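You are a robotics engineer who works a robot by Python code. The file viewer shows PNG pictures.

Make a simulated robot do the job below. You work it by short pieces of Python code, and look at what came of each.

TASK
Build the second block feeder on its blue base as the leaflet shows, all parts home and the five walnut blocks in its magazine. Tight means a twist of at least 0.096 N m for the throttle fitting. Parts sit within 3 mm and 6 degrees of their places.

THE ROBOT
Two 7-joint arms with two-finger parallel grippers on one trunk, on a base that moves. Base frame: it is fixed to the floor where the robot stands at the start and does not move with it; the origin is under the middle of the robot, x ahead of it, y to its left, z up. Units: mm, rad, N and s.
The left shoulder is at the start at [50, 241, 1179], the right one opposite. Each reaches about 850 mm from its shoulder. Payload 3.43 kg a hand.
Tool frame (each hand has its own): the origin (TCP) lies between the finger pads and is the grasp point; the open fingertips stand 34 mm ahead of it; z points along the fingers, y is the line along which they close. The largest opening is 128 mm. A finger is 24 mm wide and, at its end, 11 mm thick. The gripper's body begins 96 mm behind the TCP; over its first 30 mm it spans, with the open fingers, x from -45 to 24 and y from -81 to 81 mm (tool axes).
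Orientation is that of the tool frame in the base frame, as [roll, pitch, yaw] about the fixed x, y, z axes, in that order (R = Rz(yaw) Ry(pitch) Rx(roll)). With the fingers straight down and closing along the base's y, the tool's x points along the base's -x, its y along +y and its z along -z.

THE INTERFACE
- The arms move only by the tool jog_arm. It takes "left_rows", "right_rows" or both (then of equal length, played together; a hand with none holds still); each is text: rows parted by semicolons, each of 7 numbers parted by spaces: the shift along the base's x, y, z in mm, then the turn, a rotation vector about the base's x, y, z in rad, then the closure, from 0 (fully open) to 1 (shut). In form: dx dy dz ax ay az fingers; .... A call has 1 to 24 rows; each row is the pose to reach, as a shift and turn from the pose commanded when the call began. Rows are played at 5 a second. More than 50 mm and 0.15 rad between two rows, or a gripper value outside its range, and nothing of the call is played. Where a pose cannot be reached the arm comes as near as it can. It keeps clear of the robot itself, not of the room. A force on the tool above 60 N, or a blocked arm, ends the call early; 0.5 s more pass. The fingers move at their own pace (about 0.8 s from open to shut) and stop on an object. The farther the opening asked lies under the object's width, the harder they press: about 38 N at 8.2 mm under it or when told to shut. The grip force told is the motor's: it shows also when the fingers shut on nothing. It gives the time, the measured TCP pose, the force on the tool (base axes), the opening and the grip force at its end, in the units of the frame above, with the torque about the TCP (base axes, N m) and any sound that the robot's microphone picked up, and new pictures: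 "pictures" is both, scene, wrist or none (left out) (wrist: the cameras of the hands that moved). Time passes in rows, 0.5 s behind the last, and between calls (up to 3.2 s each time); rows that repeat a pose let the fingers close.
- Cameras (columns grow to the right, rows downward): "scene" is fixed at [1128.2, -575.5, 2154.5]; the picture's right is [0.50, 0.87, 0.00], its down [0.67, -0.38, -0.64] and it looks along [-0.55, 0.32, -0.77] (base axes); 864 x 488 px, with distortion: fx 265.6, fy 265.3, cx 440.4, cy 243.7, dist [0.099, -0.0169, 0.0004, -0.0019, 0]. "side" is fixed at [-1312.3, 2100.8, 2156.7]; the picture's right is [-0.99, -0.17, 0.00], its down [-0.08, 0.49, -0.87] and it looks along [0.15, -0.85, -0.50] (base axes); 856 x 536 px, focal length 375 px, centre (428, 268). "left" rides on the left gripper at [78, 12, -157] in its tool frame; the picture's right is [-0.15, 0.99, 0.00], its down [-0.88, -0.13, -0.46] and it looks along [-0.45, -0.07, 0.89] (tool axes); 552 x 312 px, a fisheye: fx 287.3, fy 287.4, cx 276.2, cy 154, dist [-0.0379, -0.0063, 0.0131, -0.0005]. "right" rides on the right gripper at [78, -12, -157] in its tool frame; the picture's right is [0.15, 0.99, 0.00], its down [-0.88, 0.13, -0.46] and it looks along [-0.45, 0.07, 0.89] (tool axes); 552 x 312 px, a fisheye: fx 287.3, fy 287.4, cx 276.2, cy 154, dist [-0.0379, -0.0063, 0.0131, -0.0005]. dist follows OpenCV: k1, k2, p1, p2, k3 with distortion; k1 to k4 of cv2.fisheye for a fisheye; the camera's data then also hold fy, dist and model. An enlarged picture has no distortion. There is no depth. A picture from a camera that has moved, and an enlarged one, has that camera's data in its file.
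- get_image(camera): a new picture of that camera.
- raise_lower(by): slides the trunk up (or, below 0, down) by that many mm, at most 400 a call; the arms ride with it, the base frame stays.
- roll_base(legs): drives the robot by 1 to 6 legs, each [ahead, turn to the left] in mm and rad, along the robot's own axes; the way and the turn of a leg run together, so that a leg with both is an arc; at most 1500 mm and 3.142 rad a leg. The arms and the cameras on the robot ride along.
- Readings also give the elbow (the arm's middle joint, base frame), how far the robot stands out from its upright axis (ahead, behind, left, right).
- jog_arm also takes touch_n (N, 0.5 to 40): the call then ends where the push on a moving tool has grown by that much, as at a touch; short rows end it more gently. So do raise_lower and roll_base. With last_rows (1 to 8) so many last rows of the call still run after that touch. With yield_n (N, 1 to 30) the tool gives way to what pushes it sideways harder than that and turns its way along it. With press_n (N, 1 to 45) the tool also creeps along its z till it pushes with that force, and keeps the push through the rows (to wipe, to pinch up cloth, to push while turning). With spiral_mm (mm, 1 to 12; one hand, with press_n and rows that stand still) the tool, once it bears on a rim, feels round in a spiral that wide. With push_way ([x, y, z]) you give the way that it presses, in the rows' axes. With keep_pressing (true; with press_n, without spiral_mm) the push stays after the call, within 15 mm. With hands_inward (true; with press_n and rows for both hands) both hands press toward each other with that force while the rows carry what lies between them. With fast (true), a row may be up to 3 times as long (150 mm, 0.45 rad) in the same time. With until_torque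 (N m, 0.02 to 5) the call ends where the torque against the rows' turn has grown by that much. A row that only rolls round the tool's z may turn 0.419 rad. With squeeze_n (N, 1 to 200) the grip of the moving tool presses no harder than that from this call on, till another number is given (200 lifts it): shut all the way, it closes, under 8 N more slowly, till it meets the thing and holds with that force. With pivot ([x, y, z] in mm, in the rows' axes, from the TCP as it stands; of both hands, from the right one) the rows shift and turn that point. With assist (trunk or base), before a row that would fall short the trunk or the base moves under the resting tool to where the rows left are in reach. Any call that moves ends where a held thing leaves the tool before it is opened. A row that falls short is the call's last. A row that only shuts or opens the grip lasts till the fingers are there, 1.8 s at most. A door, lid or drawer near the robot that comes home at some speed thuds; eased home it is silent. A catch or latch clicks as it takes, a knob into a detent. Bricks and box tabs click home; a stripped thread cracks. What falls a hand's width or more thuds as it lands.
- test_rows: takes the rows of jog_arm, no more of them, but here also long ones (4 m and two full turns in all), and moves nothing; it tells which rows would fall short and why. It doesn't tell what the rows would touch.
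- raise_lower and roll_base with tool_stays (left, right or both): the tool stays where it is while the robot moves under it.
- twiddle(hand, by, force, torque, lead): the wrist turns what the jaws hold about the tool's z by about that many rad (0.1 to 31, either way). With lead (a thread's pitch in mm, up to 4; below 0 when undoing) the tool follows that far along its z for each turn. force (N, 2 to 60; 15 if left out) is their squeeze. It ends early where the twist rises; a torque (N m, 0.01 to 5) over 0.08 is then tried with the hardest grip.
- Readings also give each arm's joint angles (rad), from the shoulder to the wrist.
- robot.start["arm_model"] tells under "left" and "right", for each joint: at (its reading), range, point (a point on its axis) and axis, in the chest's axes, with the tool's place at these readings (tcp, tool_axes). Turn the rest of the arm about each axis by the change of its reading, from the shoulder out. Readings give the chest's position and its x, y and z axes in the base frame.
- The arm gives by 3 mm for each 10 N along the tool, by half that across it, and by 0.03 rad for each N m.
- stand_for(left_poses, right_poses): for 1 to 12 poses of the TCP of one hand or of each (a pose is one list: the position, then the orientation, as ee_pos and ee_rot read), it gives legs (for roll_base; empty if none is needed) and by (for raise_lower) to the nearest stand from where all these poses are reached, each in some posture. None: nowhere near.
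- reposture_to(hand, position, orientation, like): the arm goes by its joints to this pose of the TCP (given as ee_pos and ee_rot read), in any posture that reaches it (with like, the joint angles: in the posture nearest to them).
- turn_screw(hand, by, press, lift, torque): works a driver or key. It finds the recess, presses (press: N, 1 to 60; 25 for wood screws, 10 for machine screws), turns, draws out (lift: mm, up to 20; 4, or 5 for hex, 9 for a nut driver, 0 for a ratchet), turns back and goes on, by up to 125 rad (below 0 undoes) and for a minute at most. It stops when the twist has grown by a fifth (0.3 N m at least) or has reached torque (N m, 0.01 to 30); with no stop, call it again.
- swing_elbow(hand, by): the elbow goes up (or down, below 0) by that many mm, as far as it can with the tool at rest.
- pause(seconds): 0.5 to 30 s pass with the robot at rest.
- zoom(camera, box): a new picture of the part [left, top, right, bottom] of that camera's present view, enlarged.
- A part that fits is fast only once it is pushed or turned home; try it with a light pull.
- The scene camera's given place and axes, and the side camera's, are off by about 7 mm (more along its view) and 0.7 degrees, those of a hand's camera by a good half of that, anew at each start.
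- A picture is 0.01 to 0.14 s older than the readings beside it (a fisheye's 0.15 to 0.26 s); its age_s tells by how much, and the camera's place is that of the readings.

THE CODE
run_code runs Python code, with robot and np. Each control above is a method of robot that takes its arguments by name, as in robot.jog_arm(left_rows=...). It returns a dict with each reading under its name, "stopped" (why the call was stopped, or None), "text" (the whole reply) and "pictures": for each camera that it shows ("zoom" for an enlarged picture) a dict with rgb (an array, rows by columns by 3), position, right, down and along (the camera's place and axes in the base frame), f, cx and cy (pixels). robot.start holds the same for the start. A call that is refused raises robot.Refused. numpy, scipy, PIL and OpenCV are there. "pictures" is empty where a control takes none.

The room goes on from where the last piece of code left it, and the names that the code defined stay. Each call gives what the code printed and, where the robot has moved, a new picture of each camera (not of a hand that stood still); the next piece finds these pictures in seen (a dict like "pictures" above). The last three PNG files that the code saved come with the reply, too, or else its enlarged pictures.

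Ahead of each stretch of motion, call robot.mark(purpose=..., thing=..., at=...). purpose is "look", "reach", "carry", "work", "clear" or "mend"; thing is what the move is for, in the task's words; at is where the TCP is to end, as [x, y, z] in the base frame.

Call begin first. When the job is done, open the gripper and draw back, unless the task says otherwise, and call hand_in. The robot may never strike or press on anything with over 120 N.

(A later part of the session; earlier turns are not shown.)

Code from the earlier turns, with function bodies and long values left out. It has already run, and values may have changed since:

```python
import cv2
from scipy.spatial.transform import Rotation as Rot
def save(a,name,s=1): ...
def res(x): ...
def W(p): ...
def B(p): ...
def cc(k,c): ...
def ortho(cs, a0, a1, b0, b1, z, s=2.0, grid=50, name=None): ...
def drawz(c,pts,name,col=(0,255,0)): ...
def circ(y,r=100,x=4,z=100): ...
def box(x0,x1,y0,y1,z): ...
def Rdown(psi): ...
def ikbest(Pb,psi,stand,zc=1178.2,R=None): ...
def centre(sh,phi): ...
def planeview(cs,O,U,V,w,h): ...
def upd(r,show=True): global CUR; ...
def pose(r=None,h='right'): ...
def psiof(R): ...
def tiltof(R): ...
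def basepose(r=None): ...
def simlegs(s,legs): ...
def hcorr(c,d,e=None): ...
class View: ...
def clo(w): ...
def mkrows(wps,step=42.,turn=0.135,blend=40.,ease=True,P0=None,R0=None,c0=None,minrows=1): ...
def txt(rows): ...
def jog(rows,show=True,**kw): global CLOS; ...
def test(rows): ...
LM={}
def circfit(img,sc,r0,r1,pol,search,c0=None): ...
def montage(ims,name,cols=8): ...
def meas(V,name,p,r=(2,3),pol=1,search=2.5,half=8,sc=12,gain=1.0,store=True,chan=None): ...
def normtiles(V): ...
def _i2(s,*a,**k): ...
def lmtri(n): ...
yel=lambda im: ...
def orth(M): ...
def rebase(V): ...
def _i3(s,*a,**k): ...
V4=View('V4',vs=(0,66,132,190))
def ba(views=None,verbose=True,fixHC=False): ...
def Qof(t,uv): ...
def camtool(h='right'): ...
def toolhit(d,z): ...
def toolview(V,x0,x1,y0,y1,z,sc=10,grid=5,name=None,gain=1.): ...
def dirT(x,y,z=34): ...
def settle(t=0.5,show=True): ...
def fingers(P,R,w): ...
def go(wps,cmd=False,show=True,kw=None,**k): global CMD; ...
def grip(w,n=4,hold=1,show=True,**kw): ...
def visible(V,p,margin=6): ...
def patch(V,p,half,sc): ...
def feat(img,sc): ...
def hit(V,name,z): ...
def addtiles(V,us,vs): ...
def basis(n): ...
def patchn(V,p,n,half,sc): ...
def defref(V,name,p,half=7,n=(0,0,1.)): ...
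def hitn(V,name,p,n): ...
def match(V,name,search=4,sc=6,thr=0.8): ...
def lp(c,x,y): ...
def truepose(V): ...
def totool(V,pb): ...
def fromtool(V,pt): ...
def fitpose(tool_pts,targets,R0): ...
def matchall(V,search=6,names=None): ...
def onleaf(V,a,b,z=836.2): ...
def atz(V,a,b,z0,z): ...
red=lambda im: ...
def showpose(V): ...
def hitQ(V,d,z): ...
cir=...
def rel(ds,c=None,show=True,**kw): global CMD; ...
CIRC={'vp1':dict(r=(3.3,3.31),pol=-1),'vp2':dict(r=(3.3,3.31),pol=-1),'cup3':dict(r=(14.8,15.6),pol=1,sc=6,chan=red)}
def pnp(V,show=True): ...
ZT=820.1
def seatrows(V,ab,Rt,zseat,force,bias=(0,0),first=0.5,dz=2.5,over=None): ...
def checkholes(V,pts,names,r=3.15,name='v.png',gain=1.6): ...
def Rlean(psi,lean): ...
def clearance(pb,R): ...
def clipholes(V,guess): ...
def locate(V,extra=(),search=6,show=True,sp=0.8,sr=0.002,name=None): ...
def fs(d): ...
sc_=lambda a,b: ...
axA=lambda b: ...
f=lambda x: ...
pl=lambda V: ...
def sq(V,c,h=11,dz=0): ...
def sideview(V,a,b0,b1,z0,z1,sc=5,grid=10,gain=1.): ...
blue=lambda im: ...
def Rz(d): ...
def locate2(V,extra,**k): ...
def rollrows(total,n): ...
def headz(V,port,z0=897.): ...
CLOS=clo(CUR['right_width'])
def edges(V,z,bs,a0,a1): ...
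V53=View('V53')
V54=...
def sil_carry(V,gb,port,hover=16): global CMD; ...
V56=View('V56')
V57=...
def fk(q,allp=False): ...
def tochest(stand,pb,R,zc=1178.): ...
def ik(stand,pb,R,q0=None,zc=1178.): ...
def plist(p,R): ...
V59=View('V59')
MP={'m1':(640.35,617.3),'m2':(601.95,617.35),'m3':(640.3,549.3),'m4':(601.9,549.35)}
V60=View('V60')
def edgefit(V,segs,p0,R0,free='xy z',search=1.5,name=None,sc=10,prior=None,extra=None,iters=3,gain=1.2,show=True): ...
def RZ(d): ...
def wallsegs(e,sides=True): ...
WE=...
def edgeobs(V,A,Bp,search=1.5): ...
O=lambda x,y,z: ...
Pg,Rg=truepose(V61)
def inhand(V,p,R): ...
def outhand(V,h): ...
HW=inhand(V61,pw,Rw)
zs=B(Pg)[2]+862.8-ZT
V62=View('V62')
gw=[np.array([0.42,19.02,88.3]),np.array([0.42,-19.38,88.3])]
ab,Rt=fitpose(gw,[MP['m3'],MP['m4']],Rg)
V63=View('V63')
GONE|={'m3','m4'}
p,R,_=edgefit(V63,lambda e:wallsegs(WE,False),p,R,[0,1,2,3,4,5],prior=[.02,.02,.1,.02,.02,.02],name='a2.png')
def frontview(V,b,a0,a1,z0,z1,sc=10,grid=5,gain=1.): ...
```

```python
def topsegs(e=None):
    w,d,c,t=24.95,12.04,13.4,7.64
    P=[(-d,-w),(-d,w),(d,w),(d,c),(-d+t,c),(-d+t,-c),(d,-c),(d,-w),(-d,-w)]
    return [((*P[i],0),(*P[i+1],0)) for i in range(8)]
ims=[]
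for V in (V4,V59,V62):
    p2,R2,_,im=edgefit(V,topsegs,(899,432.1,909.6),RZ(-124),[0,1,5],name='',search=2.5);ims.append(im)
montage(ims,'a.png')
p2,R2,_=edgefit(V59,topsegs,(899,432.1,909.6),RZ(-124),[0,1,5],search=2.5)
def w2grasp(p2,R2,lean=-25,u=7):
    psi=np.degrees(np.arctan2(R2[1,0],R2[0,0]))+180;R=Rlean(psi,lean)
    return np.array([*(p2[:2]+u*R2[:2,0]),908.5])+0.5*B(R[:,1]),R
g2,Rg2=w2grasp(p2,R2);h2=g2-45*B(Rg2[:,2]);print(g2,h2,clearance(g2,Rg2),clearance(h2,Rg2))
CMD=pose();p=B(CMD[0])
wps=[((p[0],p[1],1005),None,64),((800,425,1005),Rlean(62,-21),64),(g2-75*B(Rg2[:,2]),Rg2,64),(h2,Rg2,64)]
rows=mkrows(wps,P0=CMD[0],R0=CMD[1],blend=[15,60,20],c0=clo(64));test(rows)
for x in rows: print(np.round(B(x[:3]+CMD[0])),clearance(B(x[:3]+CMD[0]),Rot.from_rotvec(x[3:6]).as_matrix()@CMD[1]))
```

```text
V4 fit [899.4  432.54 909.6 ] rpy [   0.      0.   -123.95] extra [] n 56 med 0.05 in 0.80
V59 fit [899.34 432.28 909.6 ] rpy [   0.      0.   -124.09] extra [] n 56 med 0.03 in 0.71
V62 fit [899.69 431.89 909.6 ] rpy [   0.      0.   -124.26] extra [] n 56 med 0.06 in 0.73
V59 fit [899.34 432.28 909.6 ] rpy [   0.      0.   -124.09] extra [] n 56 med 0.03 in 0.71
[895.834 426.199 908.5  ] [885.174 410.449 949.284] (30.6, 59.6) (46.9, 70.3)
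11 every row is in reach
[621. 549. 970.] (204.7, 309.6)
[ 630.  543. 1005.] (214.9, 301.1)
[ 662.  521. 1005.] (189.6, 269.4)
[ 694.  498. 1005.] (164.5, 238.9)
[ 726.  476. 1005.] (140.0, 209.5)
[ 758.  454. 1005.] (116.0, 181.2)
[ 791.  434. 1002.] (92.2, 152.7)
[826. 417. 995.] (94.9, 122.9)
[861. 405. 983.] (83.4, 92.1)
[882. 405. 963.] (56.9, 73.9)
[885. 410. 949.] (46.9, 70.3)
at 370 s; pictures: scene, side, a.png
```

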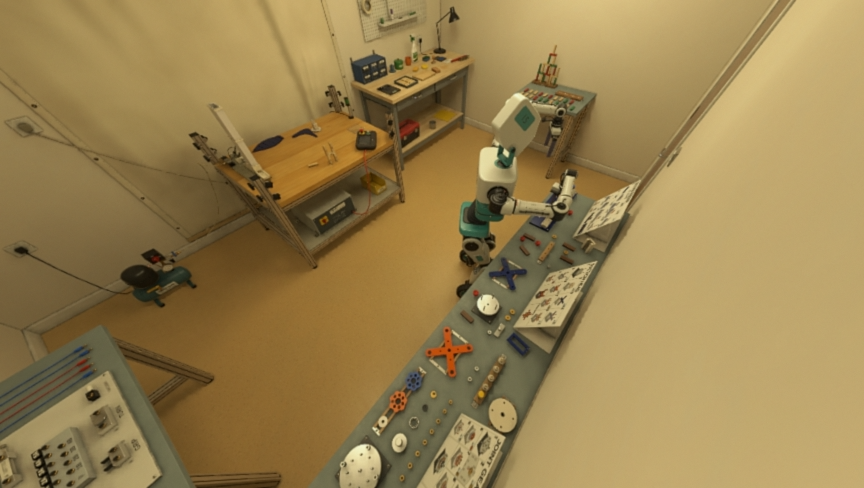

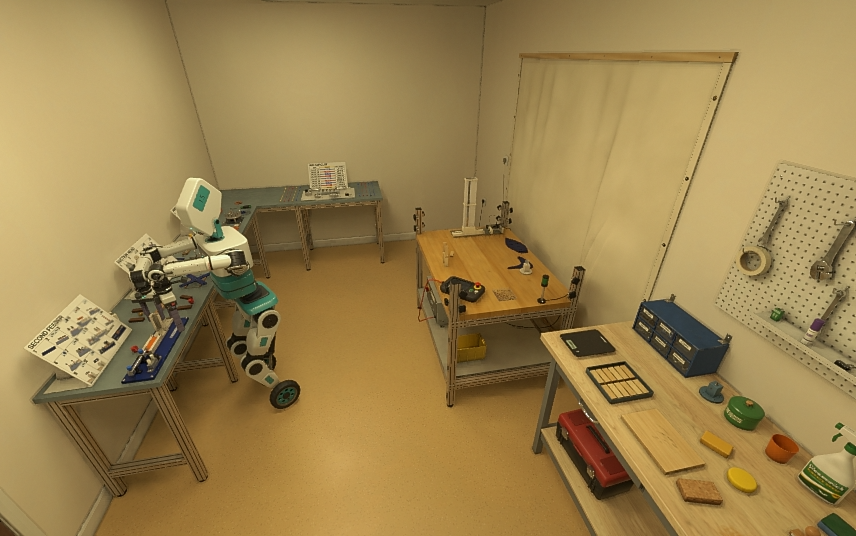

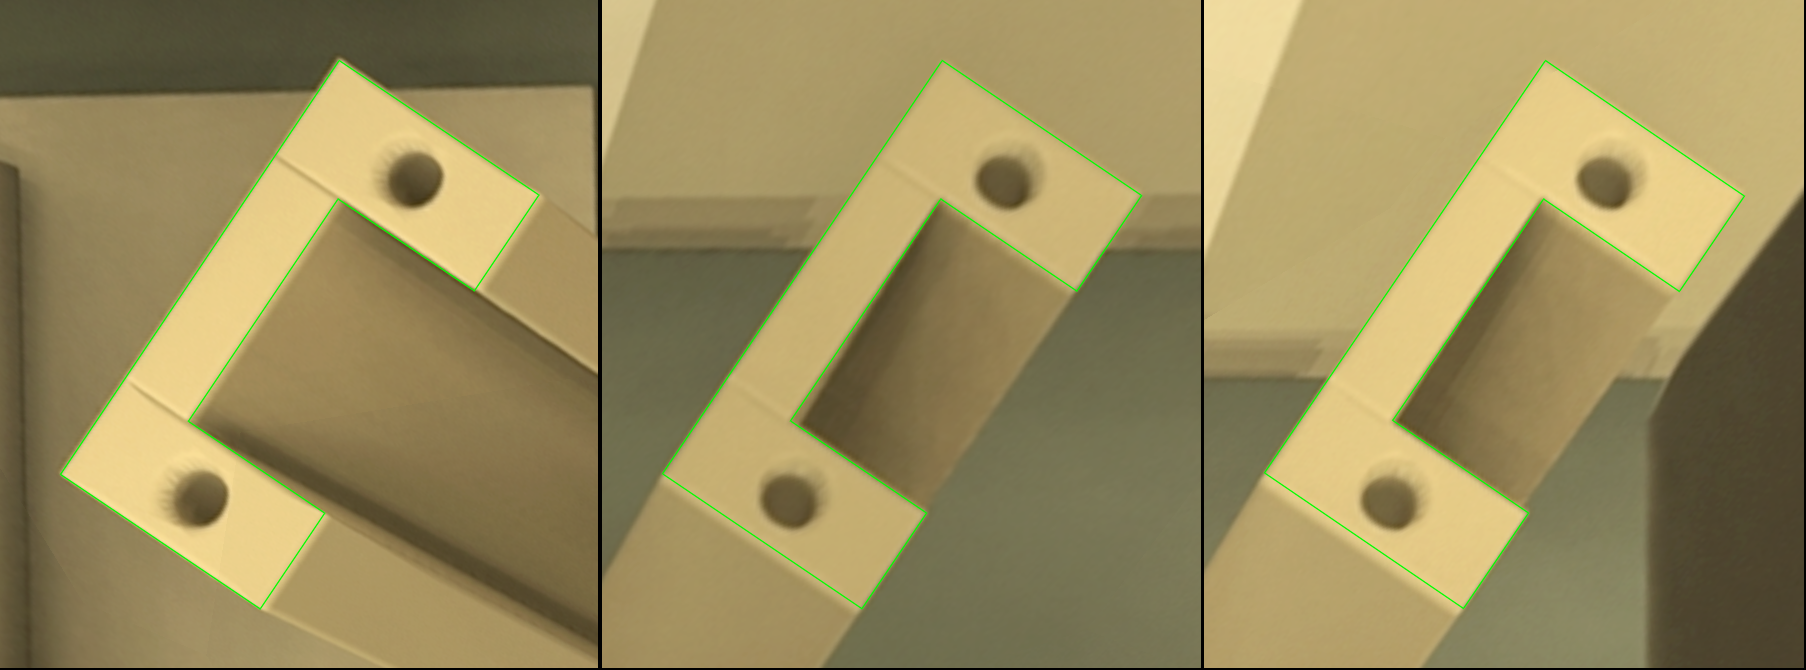

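```python
def flyrows(up,wps,P0,R0,c0=None,**k):
    """straight up through the heights in 'up' (shifts), then on through the waypoints"""
    c0=CLOS if c0 is None else c0
    rows=mkrows(wps,P0=P0+[0,0,up[-1]],R0=R0,c0=c0,**k);rows[:,2]+=up[-1]
    return np.r_[[[0,0,u,0,0,0,c0] for u in up],rows]
def fly(up,wps,kw=None,**k):
    global CMD
    P0,R0=CMD;rows=flyrows(up,wps,P0,R0,**k);r=jog(rows,**(kw or {}))
    CMD=(P0+rows[-1,:3],Rot.from_rotvec(rows[-1,3:6]).as_matrix()@R0) if not r['stopped'] else pose()
    return r
robot.mark(purpose='clear',thing='magazine wall',at=list(map(float,W((p[0],p[1],995)))))
grip(64,n=1,hold=0,show=False)
robot.mark(purpose='reach',thing='magazine wall',at=list(map(float,W(g2))))
wps=[((p[0]+8,p[1]-5,1010),None,64)]+wps[1:]
r=fly([15,43],wps,blend=[10,60,20])
settle()
V64=View('V64')
locate(V64,['nut2','nut','cup3'],name=None);showpose(V64)
p2,R2,_=edgefit(V64,topsegs,p2,R2,[0,1,5],search=2.5,name='a2.png')
V64.top(840,950,380,500,909.6,8,10,name='a.png')
```

```text
t=374.4 stop=None TCP(b)=[883.37 409.17 947.1 ] psi=56.30 tilt=[13.27 20.17] F(b)=[-0.1 -0.3  0.4] T(b)=[-0.01  0.01  0.02] w=64.5 g=0.1
   q [ 1.37  0.79 -1.32  1.53 -1.84  1.26  0.3 ] elbow [ 721.   47. 1137.] chest [ 248.4  278.6 1174.4]
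   > right joints allow a turn about the tool's z of: [2.793, -3.316]
t=374.9 stop=None TCP(b)=[883.16 409.47 946.6 ] psi=56.13 tilt=[13.36 20.17] F(b)=[-0.7 -0.1  0.1] T(b)=[ 0.02 -0.02 -0.02] w=64.5 g=0.0
   q [ 1.37  0.79 -1.32  1.53 -1.84  1.25  0.3 ] elbow [ 721.   47. 1137.] chest [ 248.4  278.6 1174.4]
  res {'tR': 0.01, 't2': 0.04, 'fa': 0.12, 'fb': 0.11, 'fe': 0.07, 'nut': 0.24, 'cup3': 0.12}
V64 true [883.194 408.567 947.079] psi 56.19 tilt [13.381 20.049] read [883.157 409.467 946.6  ]
V64 true [883.194 408.567 947.079] psi 56.19 tilt [13.381 20.049] read [883.157 409.467 946.6  ]
V64 fit [899.59 432.   909.6 ] rpy [   0.      0.   -123.99] extra [] n 56 med 0.06 in 0.79
at 375 s; pictures: scene, right, side, a2.png, a.png
```

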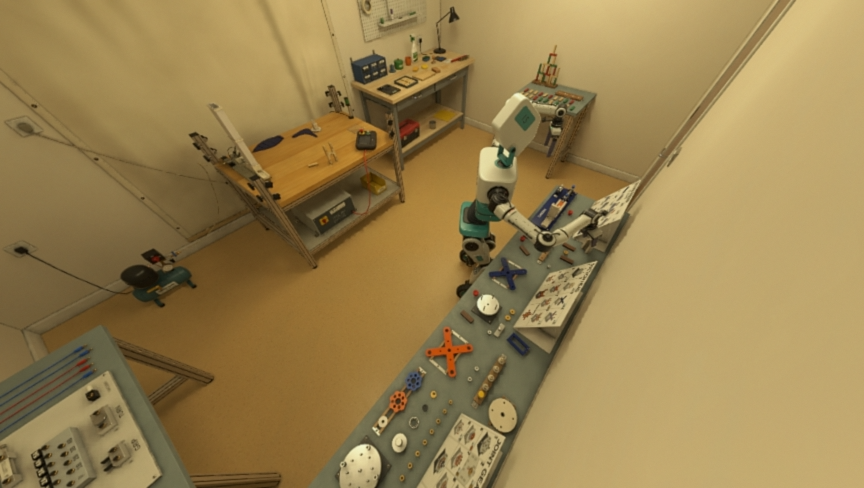

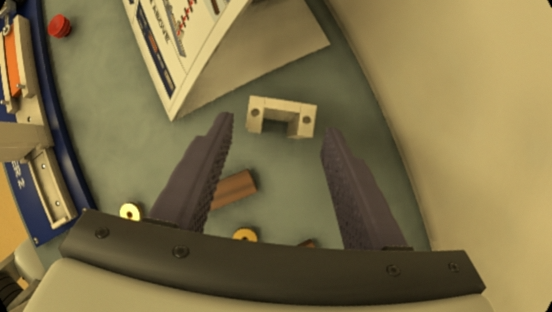

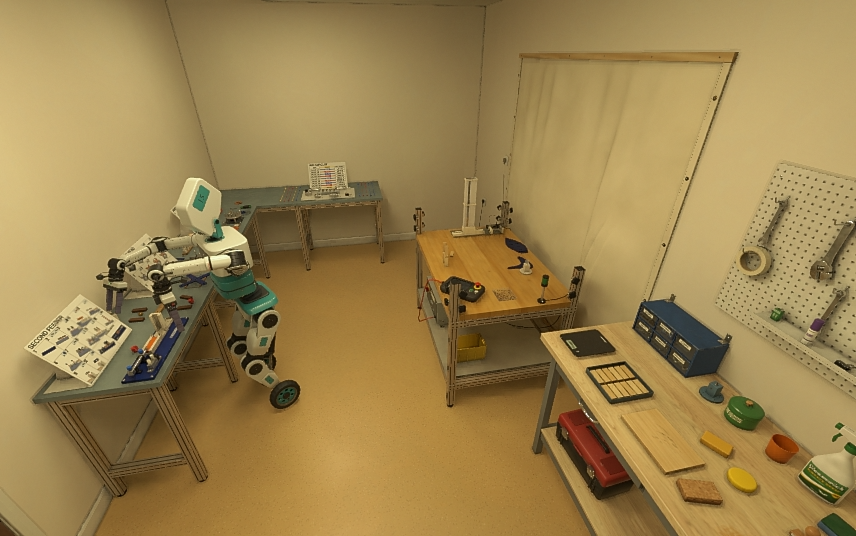

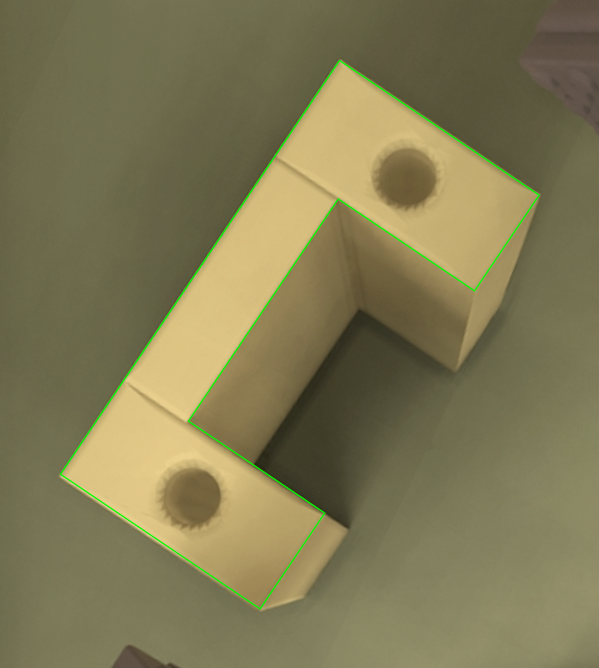

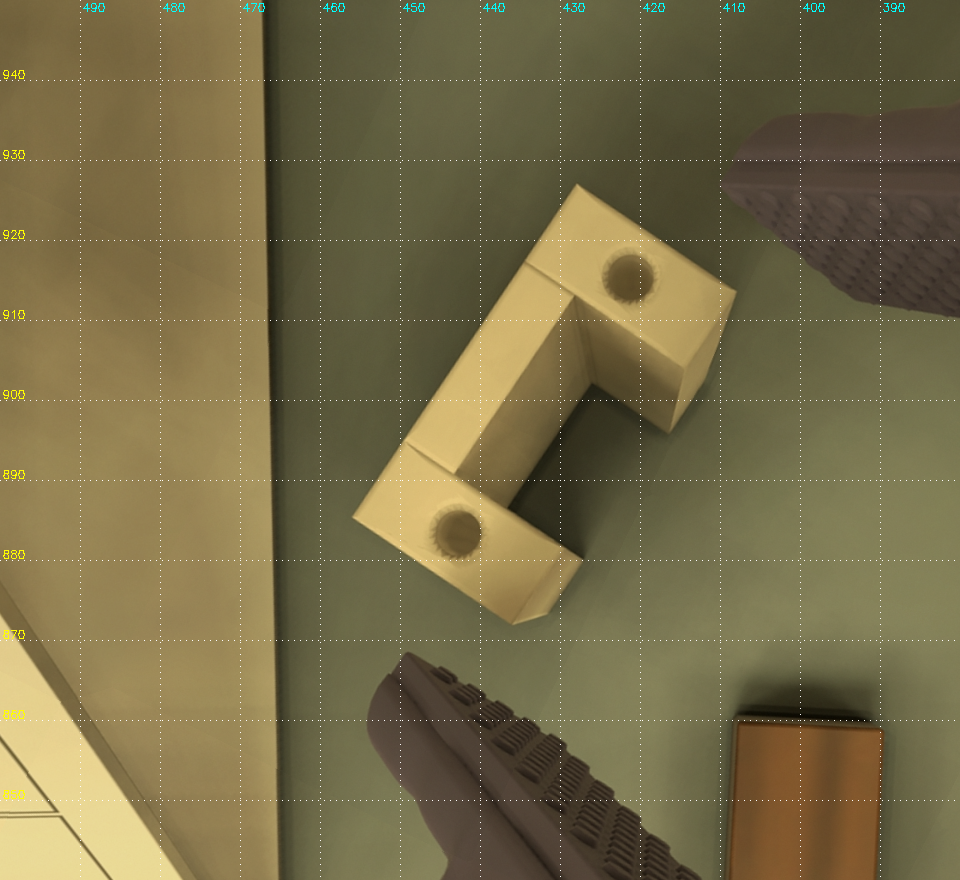

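```python
g2,Rg2=w2grasp(p2,R2);CMD=truepose(V64)
r=go([(g2-36*B(Rg2[:,2]),Rg2,64),(g2,Rg2,64)],cmd=True,step=12,blend=3,kw=dict(touch_n=4))
def wall2segs(e=None):
    H,w,d,c,t=89.5,24.95,12.04,13.4,7.64
    S=[((-d,-w,0),(-d,w,0)),((-d+t,-c,0),(-d+t,c,0)),((-d+t,-c,-H),(-d+t,c,-H))]
    for s in(-1,1): S+=[((d,s*c,0),(d,s*w,0)),((-d+t,s*c,0),(d,s*c,0))]
    return S+[((-d+t,-c,-H),(d,-c,-H)),((d,-c,-4),(d,-c,-H))]
if not r['stopped']:
    grip(38,n=2,hold=2)
    V65=View('V65')
    locate(V65,['nut2','nut','cup3'],name=None);showpose(V65)
    print(R2.T@(B(V65.cam()['position'])-p2))
    V65.top(860,940,395,470,909.6,10,10,name='a.png')
```

```text
t=377.2 stop=None TCP(b)=[898.34 427.24 909.2 ] psi=56.02 tilt=[13.32 20.14] F(b)=[-0.  -0.4  0.3] T(b)=[-0.02  0.01 -0.02] w=64.5 g=0.0
   q [ 1.32  0.72 -1.34  1.4  -1.87  1.18  0.26] elbow [ 723.   68. 1119.] chest [ 248.4  278.5 1174.4]
   > right joints allow a turn about the tool's z of: [2.793, -3.316]
t=378.3 stop=None TCP(b)=[898.34 427.24 909.  ] psi=56.13 tilt=[13.38 20.1 ] F(b)=[ 0.3 -0.   0.9] T(b)=[-0.01 -0.04  0.01] w=49.5 g=37.8
   q [ 1.32  0.72 -1.34  1.4  -1.87  1.18  0.26] elbow [ 723.   68. 1119.] chest [ 248.4  278.6 1174.4]
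   > right joints allow a turn about the tool's z of: [2.793, -3.316]
  res {'fa': 0.04, 'fb': 0.04, 'fi': 0.07, 'cup3': 0.04}
V65 true [897.53  426.899 908.908] psi 56.22 tilt [13.362 20.112] read [898.341 427.239 909.   ]
V65 true [897.53  426.899 908.908] psi 56.22 tilt [13.362 20.112] read [898.341 427.239 909.   ]
[ -1.467 -11.839 172.596]
at 378 s; pictures: scene, right, side, a.png
```

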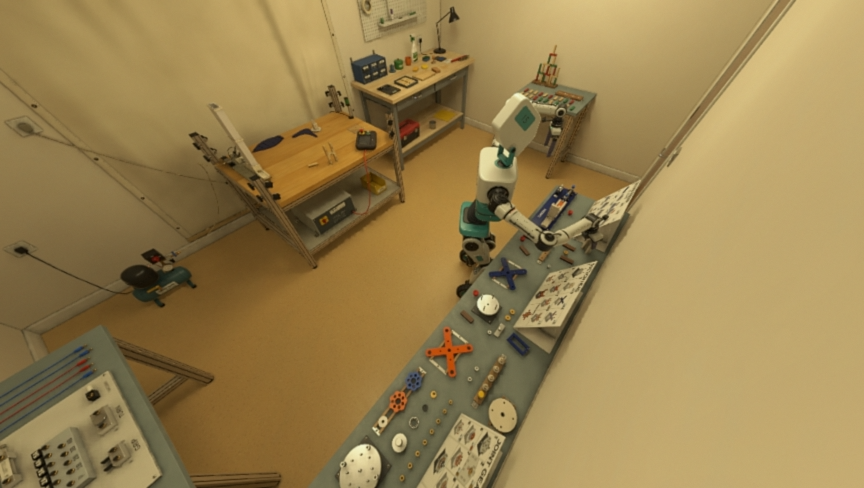

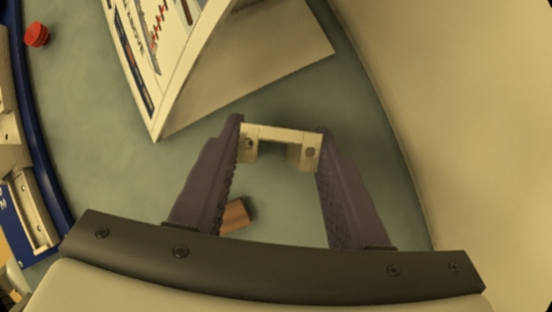

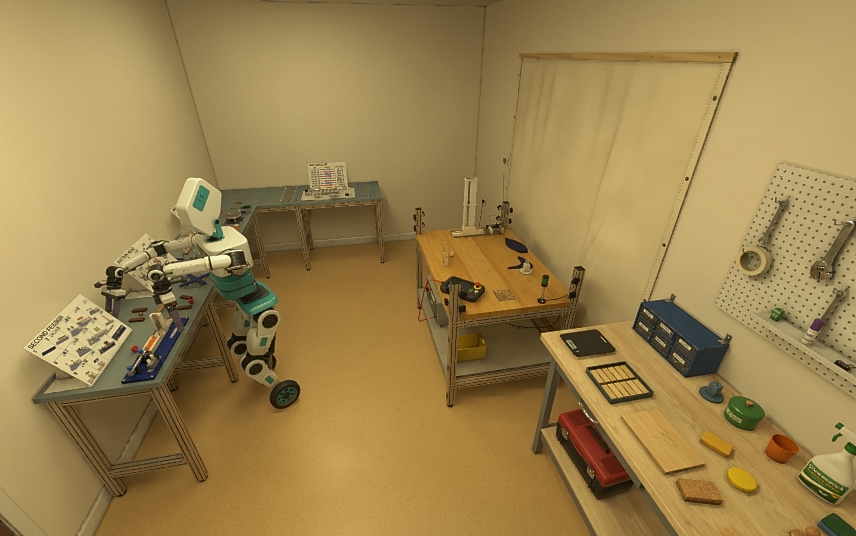

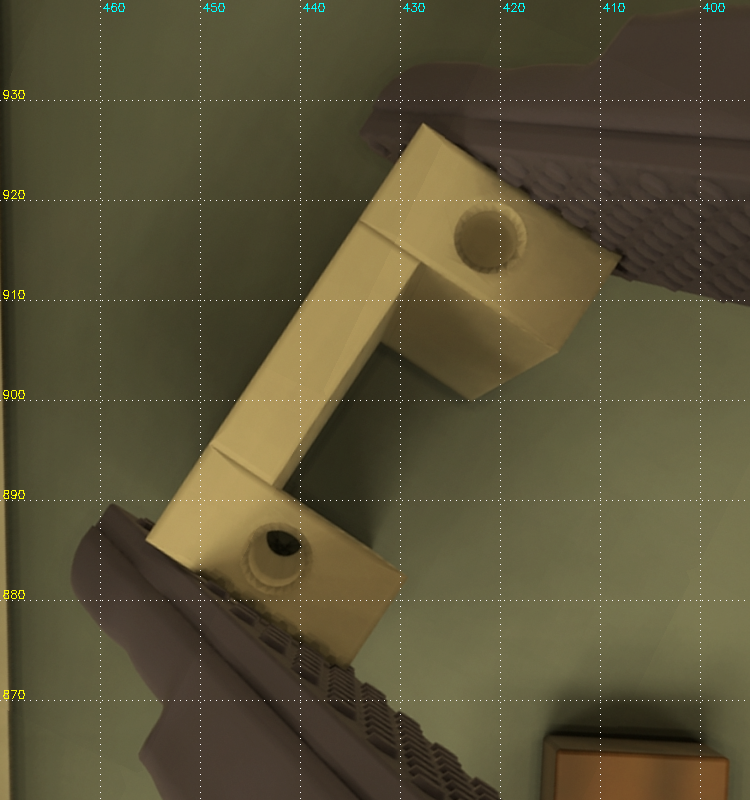

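```python
def wall2segs(e=None):
    H,w,d,c,t=89.5,24.95,12.04,13.4,7.64
    S=[((-d,-w,0),(-d,w,0)),((-d+t,-c,-H),(-d+t,c,-H))]
    for s in(-1,1): S+=[((d,s*c,0),(d,s*w,0)),((-d+t,s*c,0),(d,s*c,0))]
    return S+[((-d+t,c,-H),(d,c,-H)),((d,c,-4),(d,c,-H))]
pw,Rw,_=edgefit(V65,wall2segs,p2+[0.7,-0.3,0],R2,[0,1,3,4,5],search=1.0,name='a.png',gain=1.5)
Pg,Rg=truepose(V65);HW=inhand(V65,pw,Rw)
gw=[totool(V65,pw+Rw@[0,y,-89.5]) for y in(-19.2,19.2)];print(gw)
ab,Rt=fitpose(gw,[MP['m2'],MP['m1']],Rg);zs=B(Pg)[2]+862.8-ZT;print(ab,psiof(Rt),zs)
p=B(Pg);CMD=(Pg,Rg)
wps=[((p[0]-25,p[1]-4,975),None,None),((770,440,990),None,None),((715,ab[1]-5,990),Rt,None),((ab[0]+4,ab[1],988),Rt,None),((*ab,zs+20),Rt,None)]
rows=flyrows([12],wps,Pg,Rg,blend=[25,50,35,12]);test(rows)
for x in rows:
    Rr=Rot.from_rotvec(x[3:6]).as_matrix()@Rg;P=x[:3]+Pg
    cs=B(P+np.array([HW[0]+HW[1]@[sx*12,sy*25,z] for sx in(-1,1) for sy in(-1,1) for z in(0,-89.5)])@Rr.T)
    face=(818.2+0.577*(cs[:,2]-854.5)-0.024*(cs[:,1]-502)-cs[:,0])*0.866
    print(np.round(B(P)),clearance(B(P),Rr),'wall: leaflet %.0f'%np.maximum(face,482-cs[:,1]).min(),'a',np.round([cs[:,0].min(),cs[:,0].max()]),'b',np.round([cs[:,1].min(),cs[:,1].max()]),'z',round(cs[:,2].min()))
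```

```text
V65 fit [900.32 431.6  909.6 ] rpy [  -0.04    0.04 -123.68] extra [] n 73 med 0.03 in 0.99
[array([-32.446, -19.452,  82.861]), array([-32.396,  18.948,  82.864])]
[621.494 611.805] 89.82345103060464 951.6076671838831
13 every row is in reach
[898. 427. 921.] (29.7, 57.4) wall: leaflet 26 a [873. 928.] b [408. 456.] z 832
[889. 426. 939.] (37.9, 65.8) wall: leaflet 28 a [864. 919.] b [406. 454.] z 850
[867. 424. 972.] (73.3, 87.8) wall: leaflet 29 a [842. 897.] b [405. 453.] z 883
[829. 430. 981.] (88.6, 125.8) wall: leaflet 23 a [804. 859.] b [411. 459.] z 893
[791. 441. 987.] (98.4, 162.7) wall: leaflet 39 a [766. 821.] b [422. 470.] z 898
[763. 468. 990.] (111.2, 186.1) wall: leaflet 46 a [738. 793.] b [451. 496.] z 901
[749. 505. 990.] (117.4, 194.1) wall: leaflet 58 a [723. 778.] b [490. 530.] z 901
[737. 541. 990.] (121.5, 200.8) wall: leaflet 69 a [710. 765.] b [529. 564.] z 901
[724. 578. 990.] (120.7, 209.0) wall: leaflet 80 a [698. 751.] b [569. 598.] z 901
[697. 605. 990.] (136.5, 234.1) wall: leaflet 104 a [672. 722.] b [599. 623.] z 901
[657. 610. 989.] (169.7, 273.5) wall: leaflet 138 a [632. 682.] b [603. 628.] z 900
[627. 612. 985.] (194.2, 303.7) wall: leaflet 162 a [602. 652.] b [605. 629.] z 897
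[621. 612. 972.] (192.2, 309.4) wall: leaflet 160 a [596. 646.] b [605. 629.] z 883
at 378 s; pictures: scene, side, a.png
```

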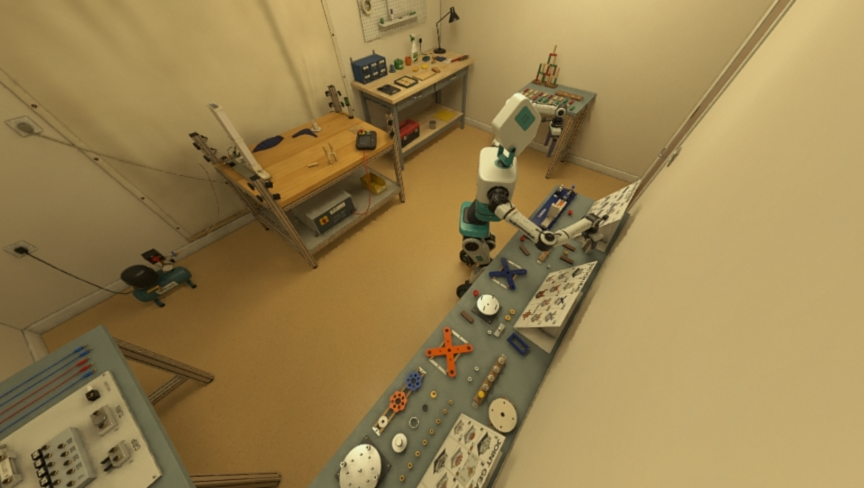

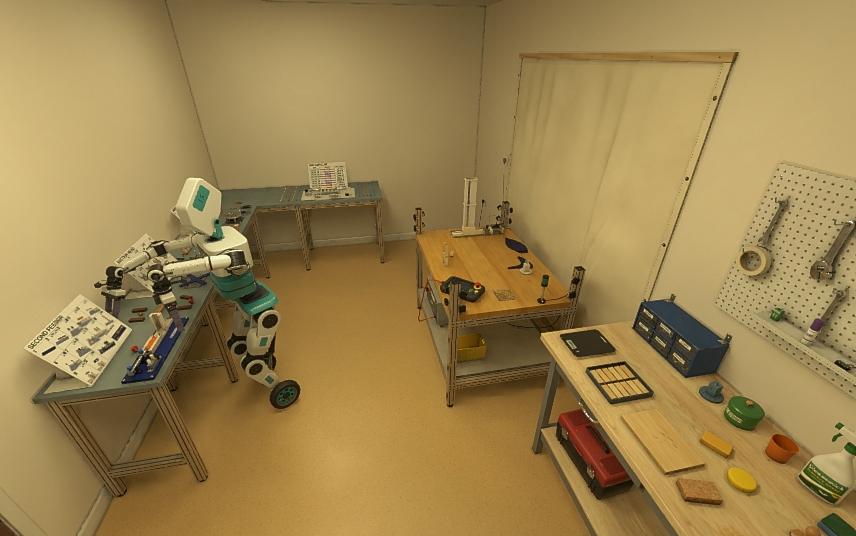

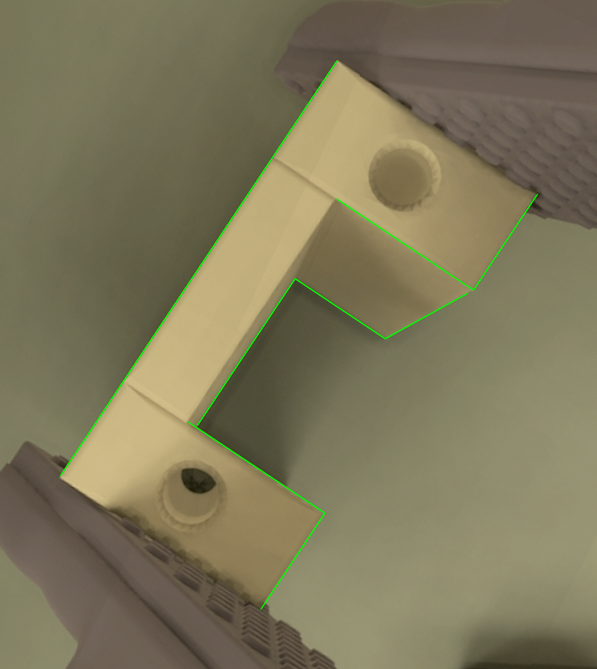

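```python
robot.mark(purpose='carry',thing='magazine wall',at=list(map(float,W((*ab,zs+20)))))
r=fly([12],wps,blend=[25,50,35,12])
settle()
V66=View('V66')
locate(V66,['cup3'],name=None);showpose(V66)
p,R=outhand(V66,HW)
p,R,_=edgefit(V66,wall2segs,p,R,[0,1,3,4,5],search=1.0,name='a2.png',gain=1.5)
hb=[p+R@[0,y,-89.5] for y in(-19.2,19.2)];print(hb,[totool(V66,h) for h in hb])
V66.top(580,665,520,660,876.6,8,10,name='a.png',gain=1.3,lines=[cir(MP[k],1.3,876.6) for k in ('m1','m2')]+[cir(h,2.6,h[2]) for h in hb])
```

```text
t=381.3 stop=None TCP(b)=[620.64 614.09 970.4 ] psi=89.42 tilt=[ 0.28 24.14] F(b)=[-0.2  0.2 -0.9] T(b)=[-0.01  0.    0.03] w=49.5 g=37.8
   q [ 1.46  0.2  -1.4   1.57 -1.83  1.31  0.36] elbow [ 697.  227. 1144.] chest [ 248.6  278.7 1174.4]
   > right joints allow a turn about the tool's z of: [3.142, -3.316]
t=381.8 stop=None TCP(b)=[622.66 613.22 972.4 ] psi=89.42 tilt=[ 0.15 24.14] F(b)=[ 0.7 -0.1 -0.6] T(b)=[-0.01  0.03 -0.02] w=49.5 g=37.9
   q [ 1.46  0.2  -1.4   1.57 -1.83  1.31  0.36] elbow [ 697.  227. 1144.] chest [ 248.4  278.7 1174.4]
  res {'fb': 0.01, 'fc': 0.03, 'fd': 0.03, 'fg': 0.03, 'fh': 0.05, 'fi': 0.01, 'cup3': 0.04}
V66 true [621.86  613.65  971.861] psi 89.41 tilt [ 0.092 24.151] read [622.662 613.22  972.4  ]
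V66 true [621.86  613.65  971.861] psi 89.41 tilt [ 0.092 24.151] read [622.662 613.22  972.4  ]
V66 fit [621.56 619.1  972.55] rpy [ -0.13   0.02 -90.35] extra [] n 72 med 0.02 in 0.92
[array([602.161, 619.261, 883.098]), array([640.56 , 619.024, 883.011])] [array([-32.511, -19.529,  82.825]), array([-32.405,  18.871,  82.866])]
at 382 s; pictures: scene, right, side, a2.png, a.png
```

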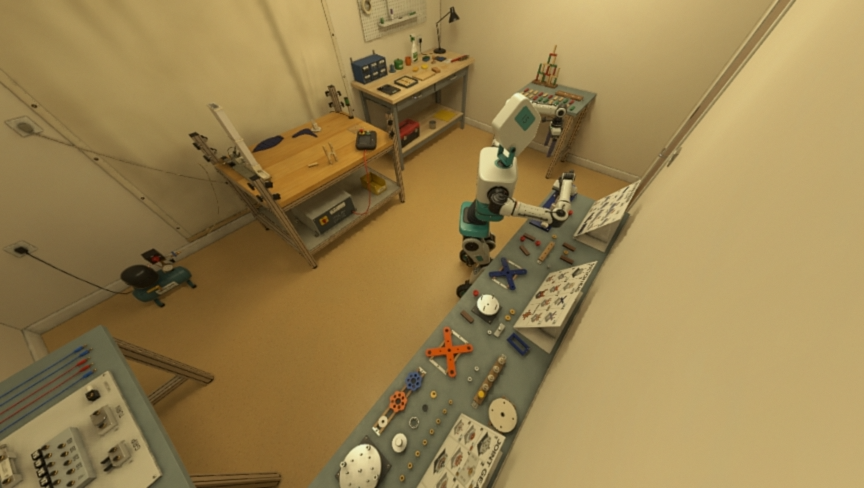

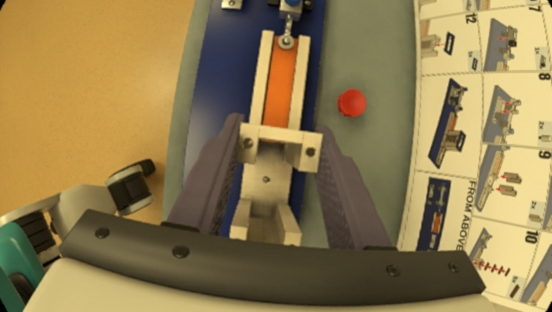

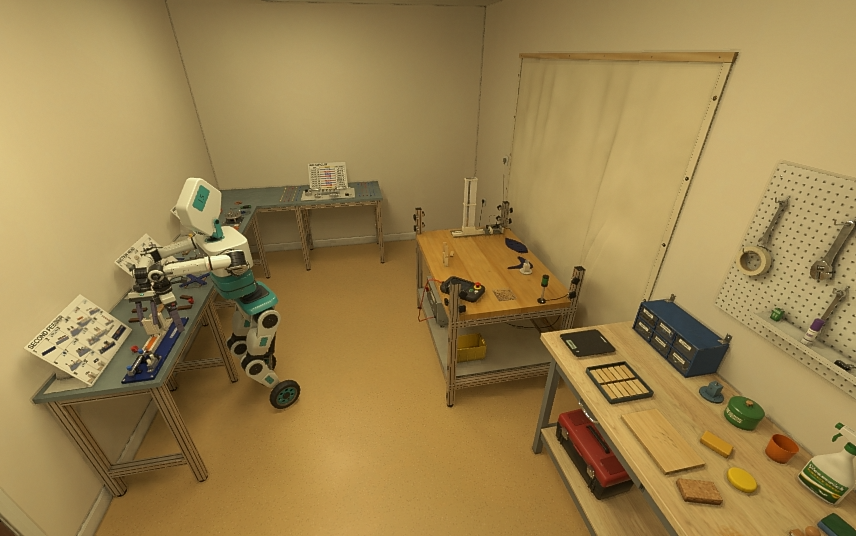

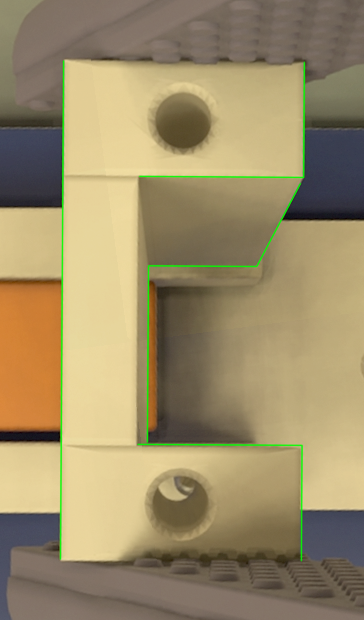

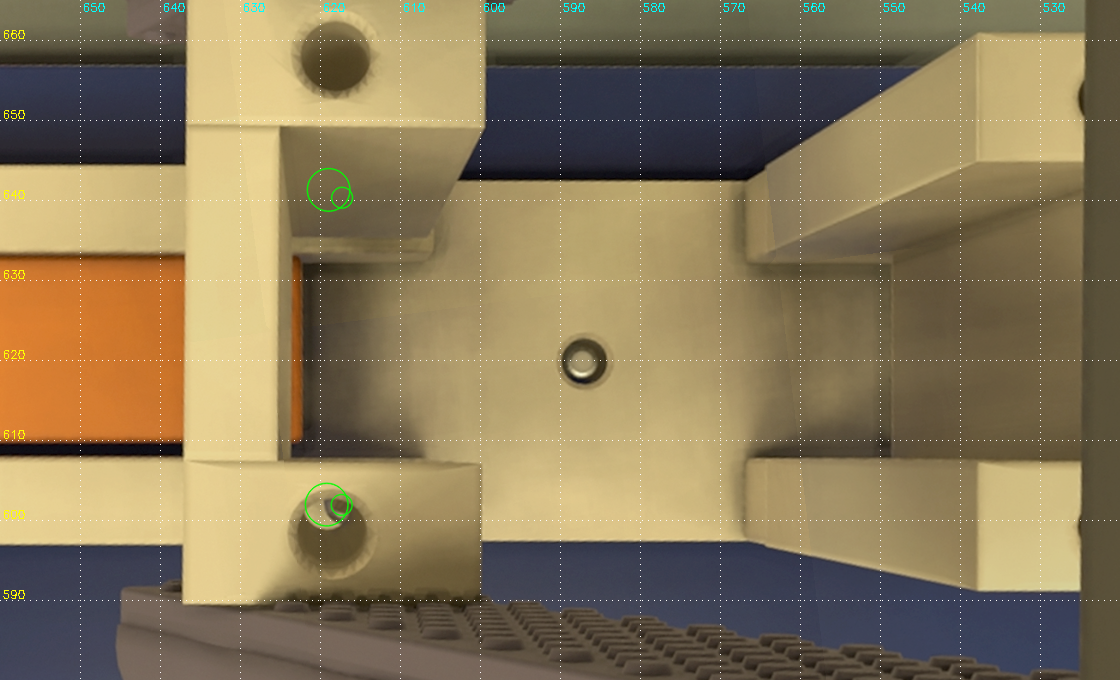

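```python
LM['P3t']=np.array([621.0,583.15,842.7]);CIRC['P3t']={'r':(1.7,2.1),'pol':1,'search':1.5,'sc':20}
locate(V66,['cup3','P3t'],name=None);showpose(V66)
robot.mark(purpose='work',thing='magazine wall',at=list(map(float,W((*ab,zs)))))
r=jog(seatrows(V66,ab,Rt,zs,20),touch_n=20)
```

```text
res {'fb': 0.07, 'fc': 0.01, 'fd': 0.04, 'fg': 0.02, 'fh': 0.02, 'fi': 0.01, 'cup3': 0.11, 'P3t': 0.11}
V66 true [621.996 613.641 971.633] psi 89.42 tilt [ 0.096 24.156] read [622.662 613.22  972.4  ]
V66 true [621.996 613.641 971.633] psi 89.42 tilt [ 0.096 24.156] read [622.662 613.22  972.4  ]
correct [-0.5  -1.84] turn [-0.01 -0.07  0.38] to go 20.0
t=385.4 stop=stopped in row 14 (right hand): the force on the tool changed by as much as was asked; the commanded pose now lies on the row's line, as far along as the tool got TCP(b)=[621.53 610.23 952.4 ] psi=89.88 tilt=[ 0.14 24.66] F(b)=[0.9 0.7 2.7] T(b)=[-0.03  0.    0.04] w=49.5 g=38.4
   q [ 1.42  0.22 -1.42  1.59 -1.86  1.27  0.35] elbow [ 701.  219. 1133.] chest [ 248.3  278.4 1174.2]
   > right joints allow a turn about the tool's z of: [3.142, -3.316]
   > stopped in row 14 (right hand): the force on the tool changed by as much as was asked; the commanded pose now lies on the row's line, as far along as the tool got
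at 385 s; pictures: scene, right, side
```

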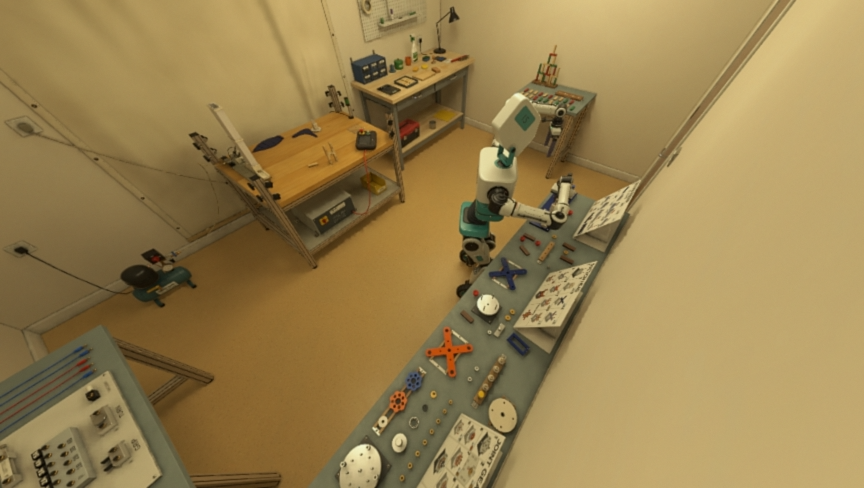

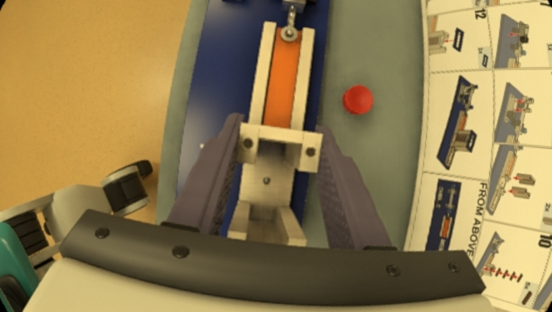

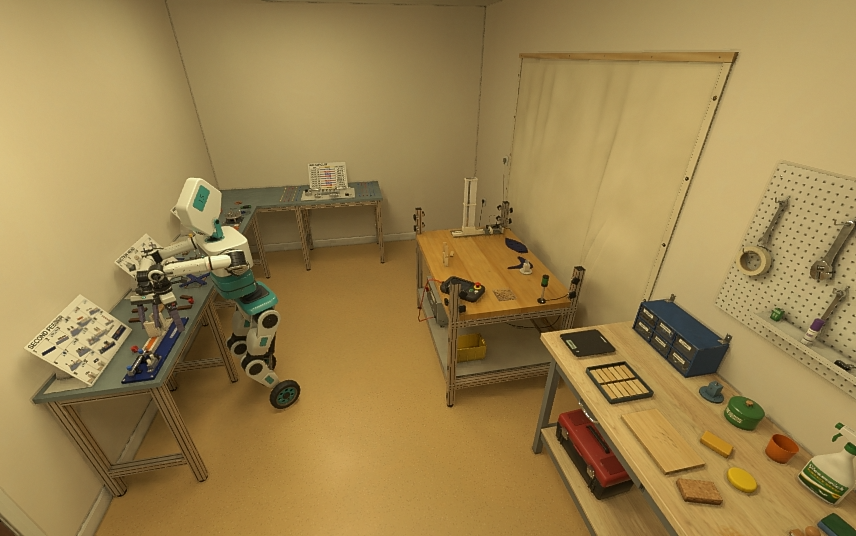

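```python
V67=View('V67')
GONE|={'m1','m2'}
locate(V67,['cup3','P3t'],name=None);showpose(V67)
p,R=outhand(V67,HW)
p,R,_=edgefit(V67,wall2segs,p,R,[0,1,3,4,5],search=1.0,name='a2.png',gain=1.5)
print([p+R@[0,y,-89.5] for y in(-19.2,19.2)])
def boxsegs(V,p,R,top_only=False,skip=None):
    """visible edges of a box whose frame stands at the middle of its top; extra = length, width, height"""
    c=R.T@(B(V.cam()['position'])-np.array(p))
    def segs(e):
        l,w,h=e[0]/2,e[1]/2,e[2]
        S=[((l,-w,0),(l,w,0)),((-l,-w,0),(-l,w,0))]
        for s in(-1,1):
            if skip: S+=[((-l,s*w,0),(-skip,s*w,0)),((skip,s*w,0),(l,s*w,0))]
            else: S+=[((-l,s*w,0),(l,s*w,0))]
        if not top_only:
            for s in(-1,1):
                if s*c[0]>l+15: S+=[((s*l,-w,-h),(s*l,w,-h))]
                if s*c[1]>w+15: S+=[((-l,s*w,-h),(l,s*w,-h))]
        return S
    return segs
ims=[];BL={}
for n,p,ang in [('A',(815.3,392.5,836),-1),('B',(842.5,291,836),0),('C',(589.3,317,836),1.5),('D',(620,198.7,836),-26)]:
    for V in (V53,V54) if n!='D' else (V56,V57):
        pp,R,e,im=edgefit(V,boxsegs(V,p,RZ(ang)),p,RZ(ang),[0,1,5,6,7,8],extra=[74,24,16],search=2.5,name='',sc=5);ims.append(im);BL[n]=(pp,R)
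montage(ims,'a.png',8)
```

```text
res {'fb': 0.07, 'fc': 0.0, 'fd': 0.04, 'fg': 0.03, 'fh': 0.05, 'fi': 0.01, 'cup3': 0.07, 'P3t': 0.12}
V67 true [621.598 611.044 951.567] psi 89.95 tilt [ 0.071 24.662] read [621.528 610.228 952.4  ]
V67 true [621.598 611.044 951.567] psi 89.95 tilt [ 0.071 24.662] read [621.528 610.228 952.4  ]
V67 fit [621.24 616.48 952.31] rpy [  0.15   0.58 -90.  ] extra [] n 70 med 0.04 in 0.83
[array([602.265, 617.382, 862.769]), array([640.665, 617.384, 862.867])]
V53 fit [815.4  392.56 836.  ] rpy [ 0.  0. -3.] extra [74.14 25.45 14.91] n 72 med 0.03 in 0.94
V54 fit [815.02 392.16 836.  ] rpy [ 0.    0.   -2.95] extra [74.03 25.44 14.81] n 72 med 0.03 in 0.94
V53 fit [842.54 290.7  836.  ] rpy [0.   0.   1.57] extra [74.1  24.46 14.84] n 96 med 0.03 in 0.99
V54 fit [842.22 290.56 836.  ] rpy [0.   0.   1.77] extra [74.02 24.38 14.7 ] n 96 med 0.03 in 0.99
V53 fit [589.02 316.21 836.  ] rpy [0.   0.   1.65] extra [73.6  23.77 14.91] n 93 med 0.06 in 0.70
Traceback (most recent call last):
  File "code127", line 25, in <module>
    pp,R,e,im=edgefit(V,boxsegs(V,p,RZ(ang)),p,RZ(ang),[0,1,5,6,7,8],extra=[74,24,16],search=2.5,name='',sc=5);ims.append(im);BL[n]=(pp,R)
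              ~~~~~~~^^^^^^^^^^^^^^^^^^^^^^^^^^^^^^^^^^^^^^^^^^^^^^^^^^^^^^^^^^^^^^^^^^^^^^^^^^^^^^^^^^^^^^^^^
  File "code113", line 22, in edgefit
    s=least_squares(f,x[idx],loss='cauchy',f_scale=0.1);x[idx]=s.x
  File "code113", line 20, in f
    A,Bp=SP[k];n=np.cross(A-C,Bp-A);out.append((X-C)@n/np.linalg.norm(n))
         ~~^^^
IndexError: list index out of range
at 385 s; pictures: a2.png
```

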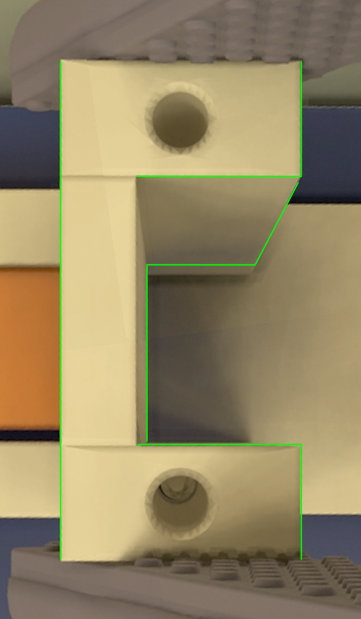

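```python
def boxsegs(V,p,R,dims=(74,24,15),top_only=False,skip=None):
    """visible edges of a box whose frame stands at the middle of its bottom; extra = length, width, height"""
    c=R.T@(B(V.cam()['position'])-np.array(p))
    def segs(e):
        e=e if len(e) else dims;l,w,h=e[0]/2,e[1]/2,e[2]
        S=[((l,-w,h),(l,w,h)),((-l,-w,h),(-l,w,h))]
        for s in(-1,1):
            if skip: S+=[((-l,s*w,h),(-skip,s*w,h)),((skip,s*w,h),(l,s*w,h))]
            else: S+=[((-l,s*w,h),(l,s*w,h))]
        if not top_only:
            for s in(-1,1):
                if s*c[0]>dims[0]/2+25: S+=[((s*l,-w,0),(s*l,w,0))]
                if s*c[1]>dims[1]/2+25: S+=[((-l,s*w,0),(l,s*w,0))]
        return S
    return segs
ims=[];BL={}
for n,p,ang,vs in [('A',(815.3,392.5,ZT),-3,(V53,V54,V59)),('B',(842.5,291,ZT),1.6,(V53,V56)),('C',(589.3,316.5,ZT),1.5,(V53,V60)),('D',(620,198.7,ZT),-26,(V56,V60))]:
    for V in vs:
        pp,R,e,im=edgefit(V,boxsegs(V,p,RZ(ang)),p,RZ(ang),[0,1,5,6,7,8],extra=[74,24,15],search=2.5,name='',sc=4);ims.append(im);BL[n]=(pp,R)
montage(ims,'a.png',9)
```

```text
V53 fit [815.85 392.65 820.1 ] rpy [ 0.  0. -3.] extra [74.46 25.56 14.95] n 72 med 0.03 in 0.94
V54 fit [815.57 392.26 820.1 ] rpy [ 0.    0.   -2.97] extra [74.46 25.59 14.83] n 72 med 0.03 in 0.94
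V59 fit [815.93 392.94 820.1 ] rpy [ 0.    0.   -3.08] extra [74.77 24.57 14.29] n 96 med 0.03 in 0.92
V53 fit [843.12 290.34 820.1 ] rpy [0.   0.   1.57] extra [74.44 24.56 14.91] n 96 med 0.04 in 0.98
V56 fit [843.22 290.24 820.1 ] rpy [0.   0.   1.58] extra [74.47 24.89 14.68] n 72 med 0.01 in 1.00
V53 fit [588.93 316.13 820.1 ] rpy [0.   0.   1.74] extra [73.65 23.75 15.73] n 93 med 0.06 in 0.65
V60 fit [588.57 315.84 820.1 ] rpy [0.   0.   1.26] extra [74.89 24.78 13.92] n 91 med 0.12 in 0.79
V56 fit [617.9  197.43 820.1 ] rpy [  0.     0.   -25.73] extra [75.21 24.57 14.69] n 91 med 0.03 in 0.85
V60 fit [617.48 197.97 820.1 ] rpy [  0.     0.   -25.83] extra [74.21 24.41 14.95] n 96 med 0.03 in 0.96
at 385 s; pictures: none, as the robot has not moved
```

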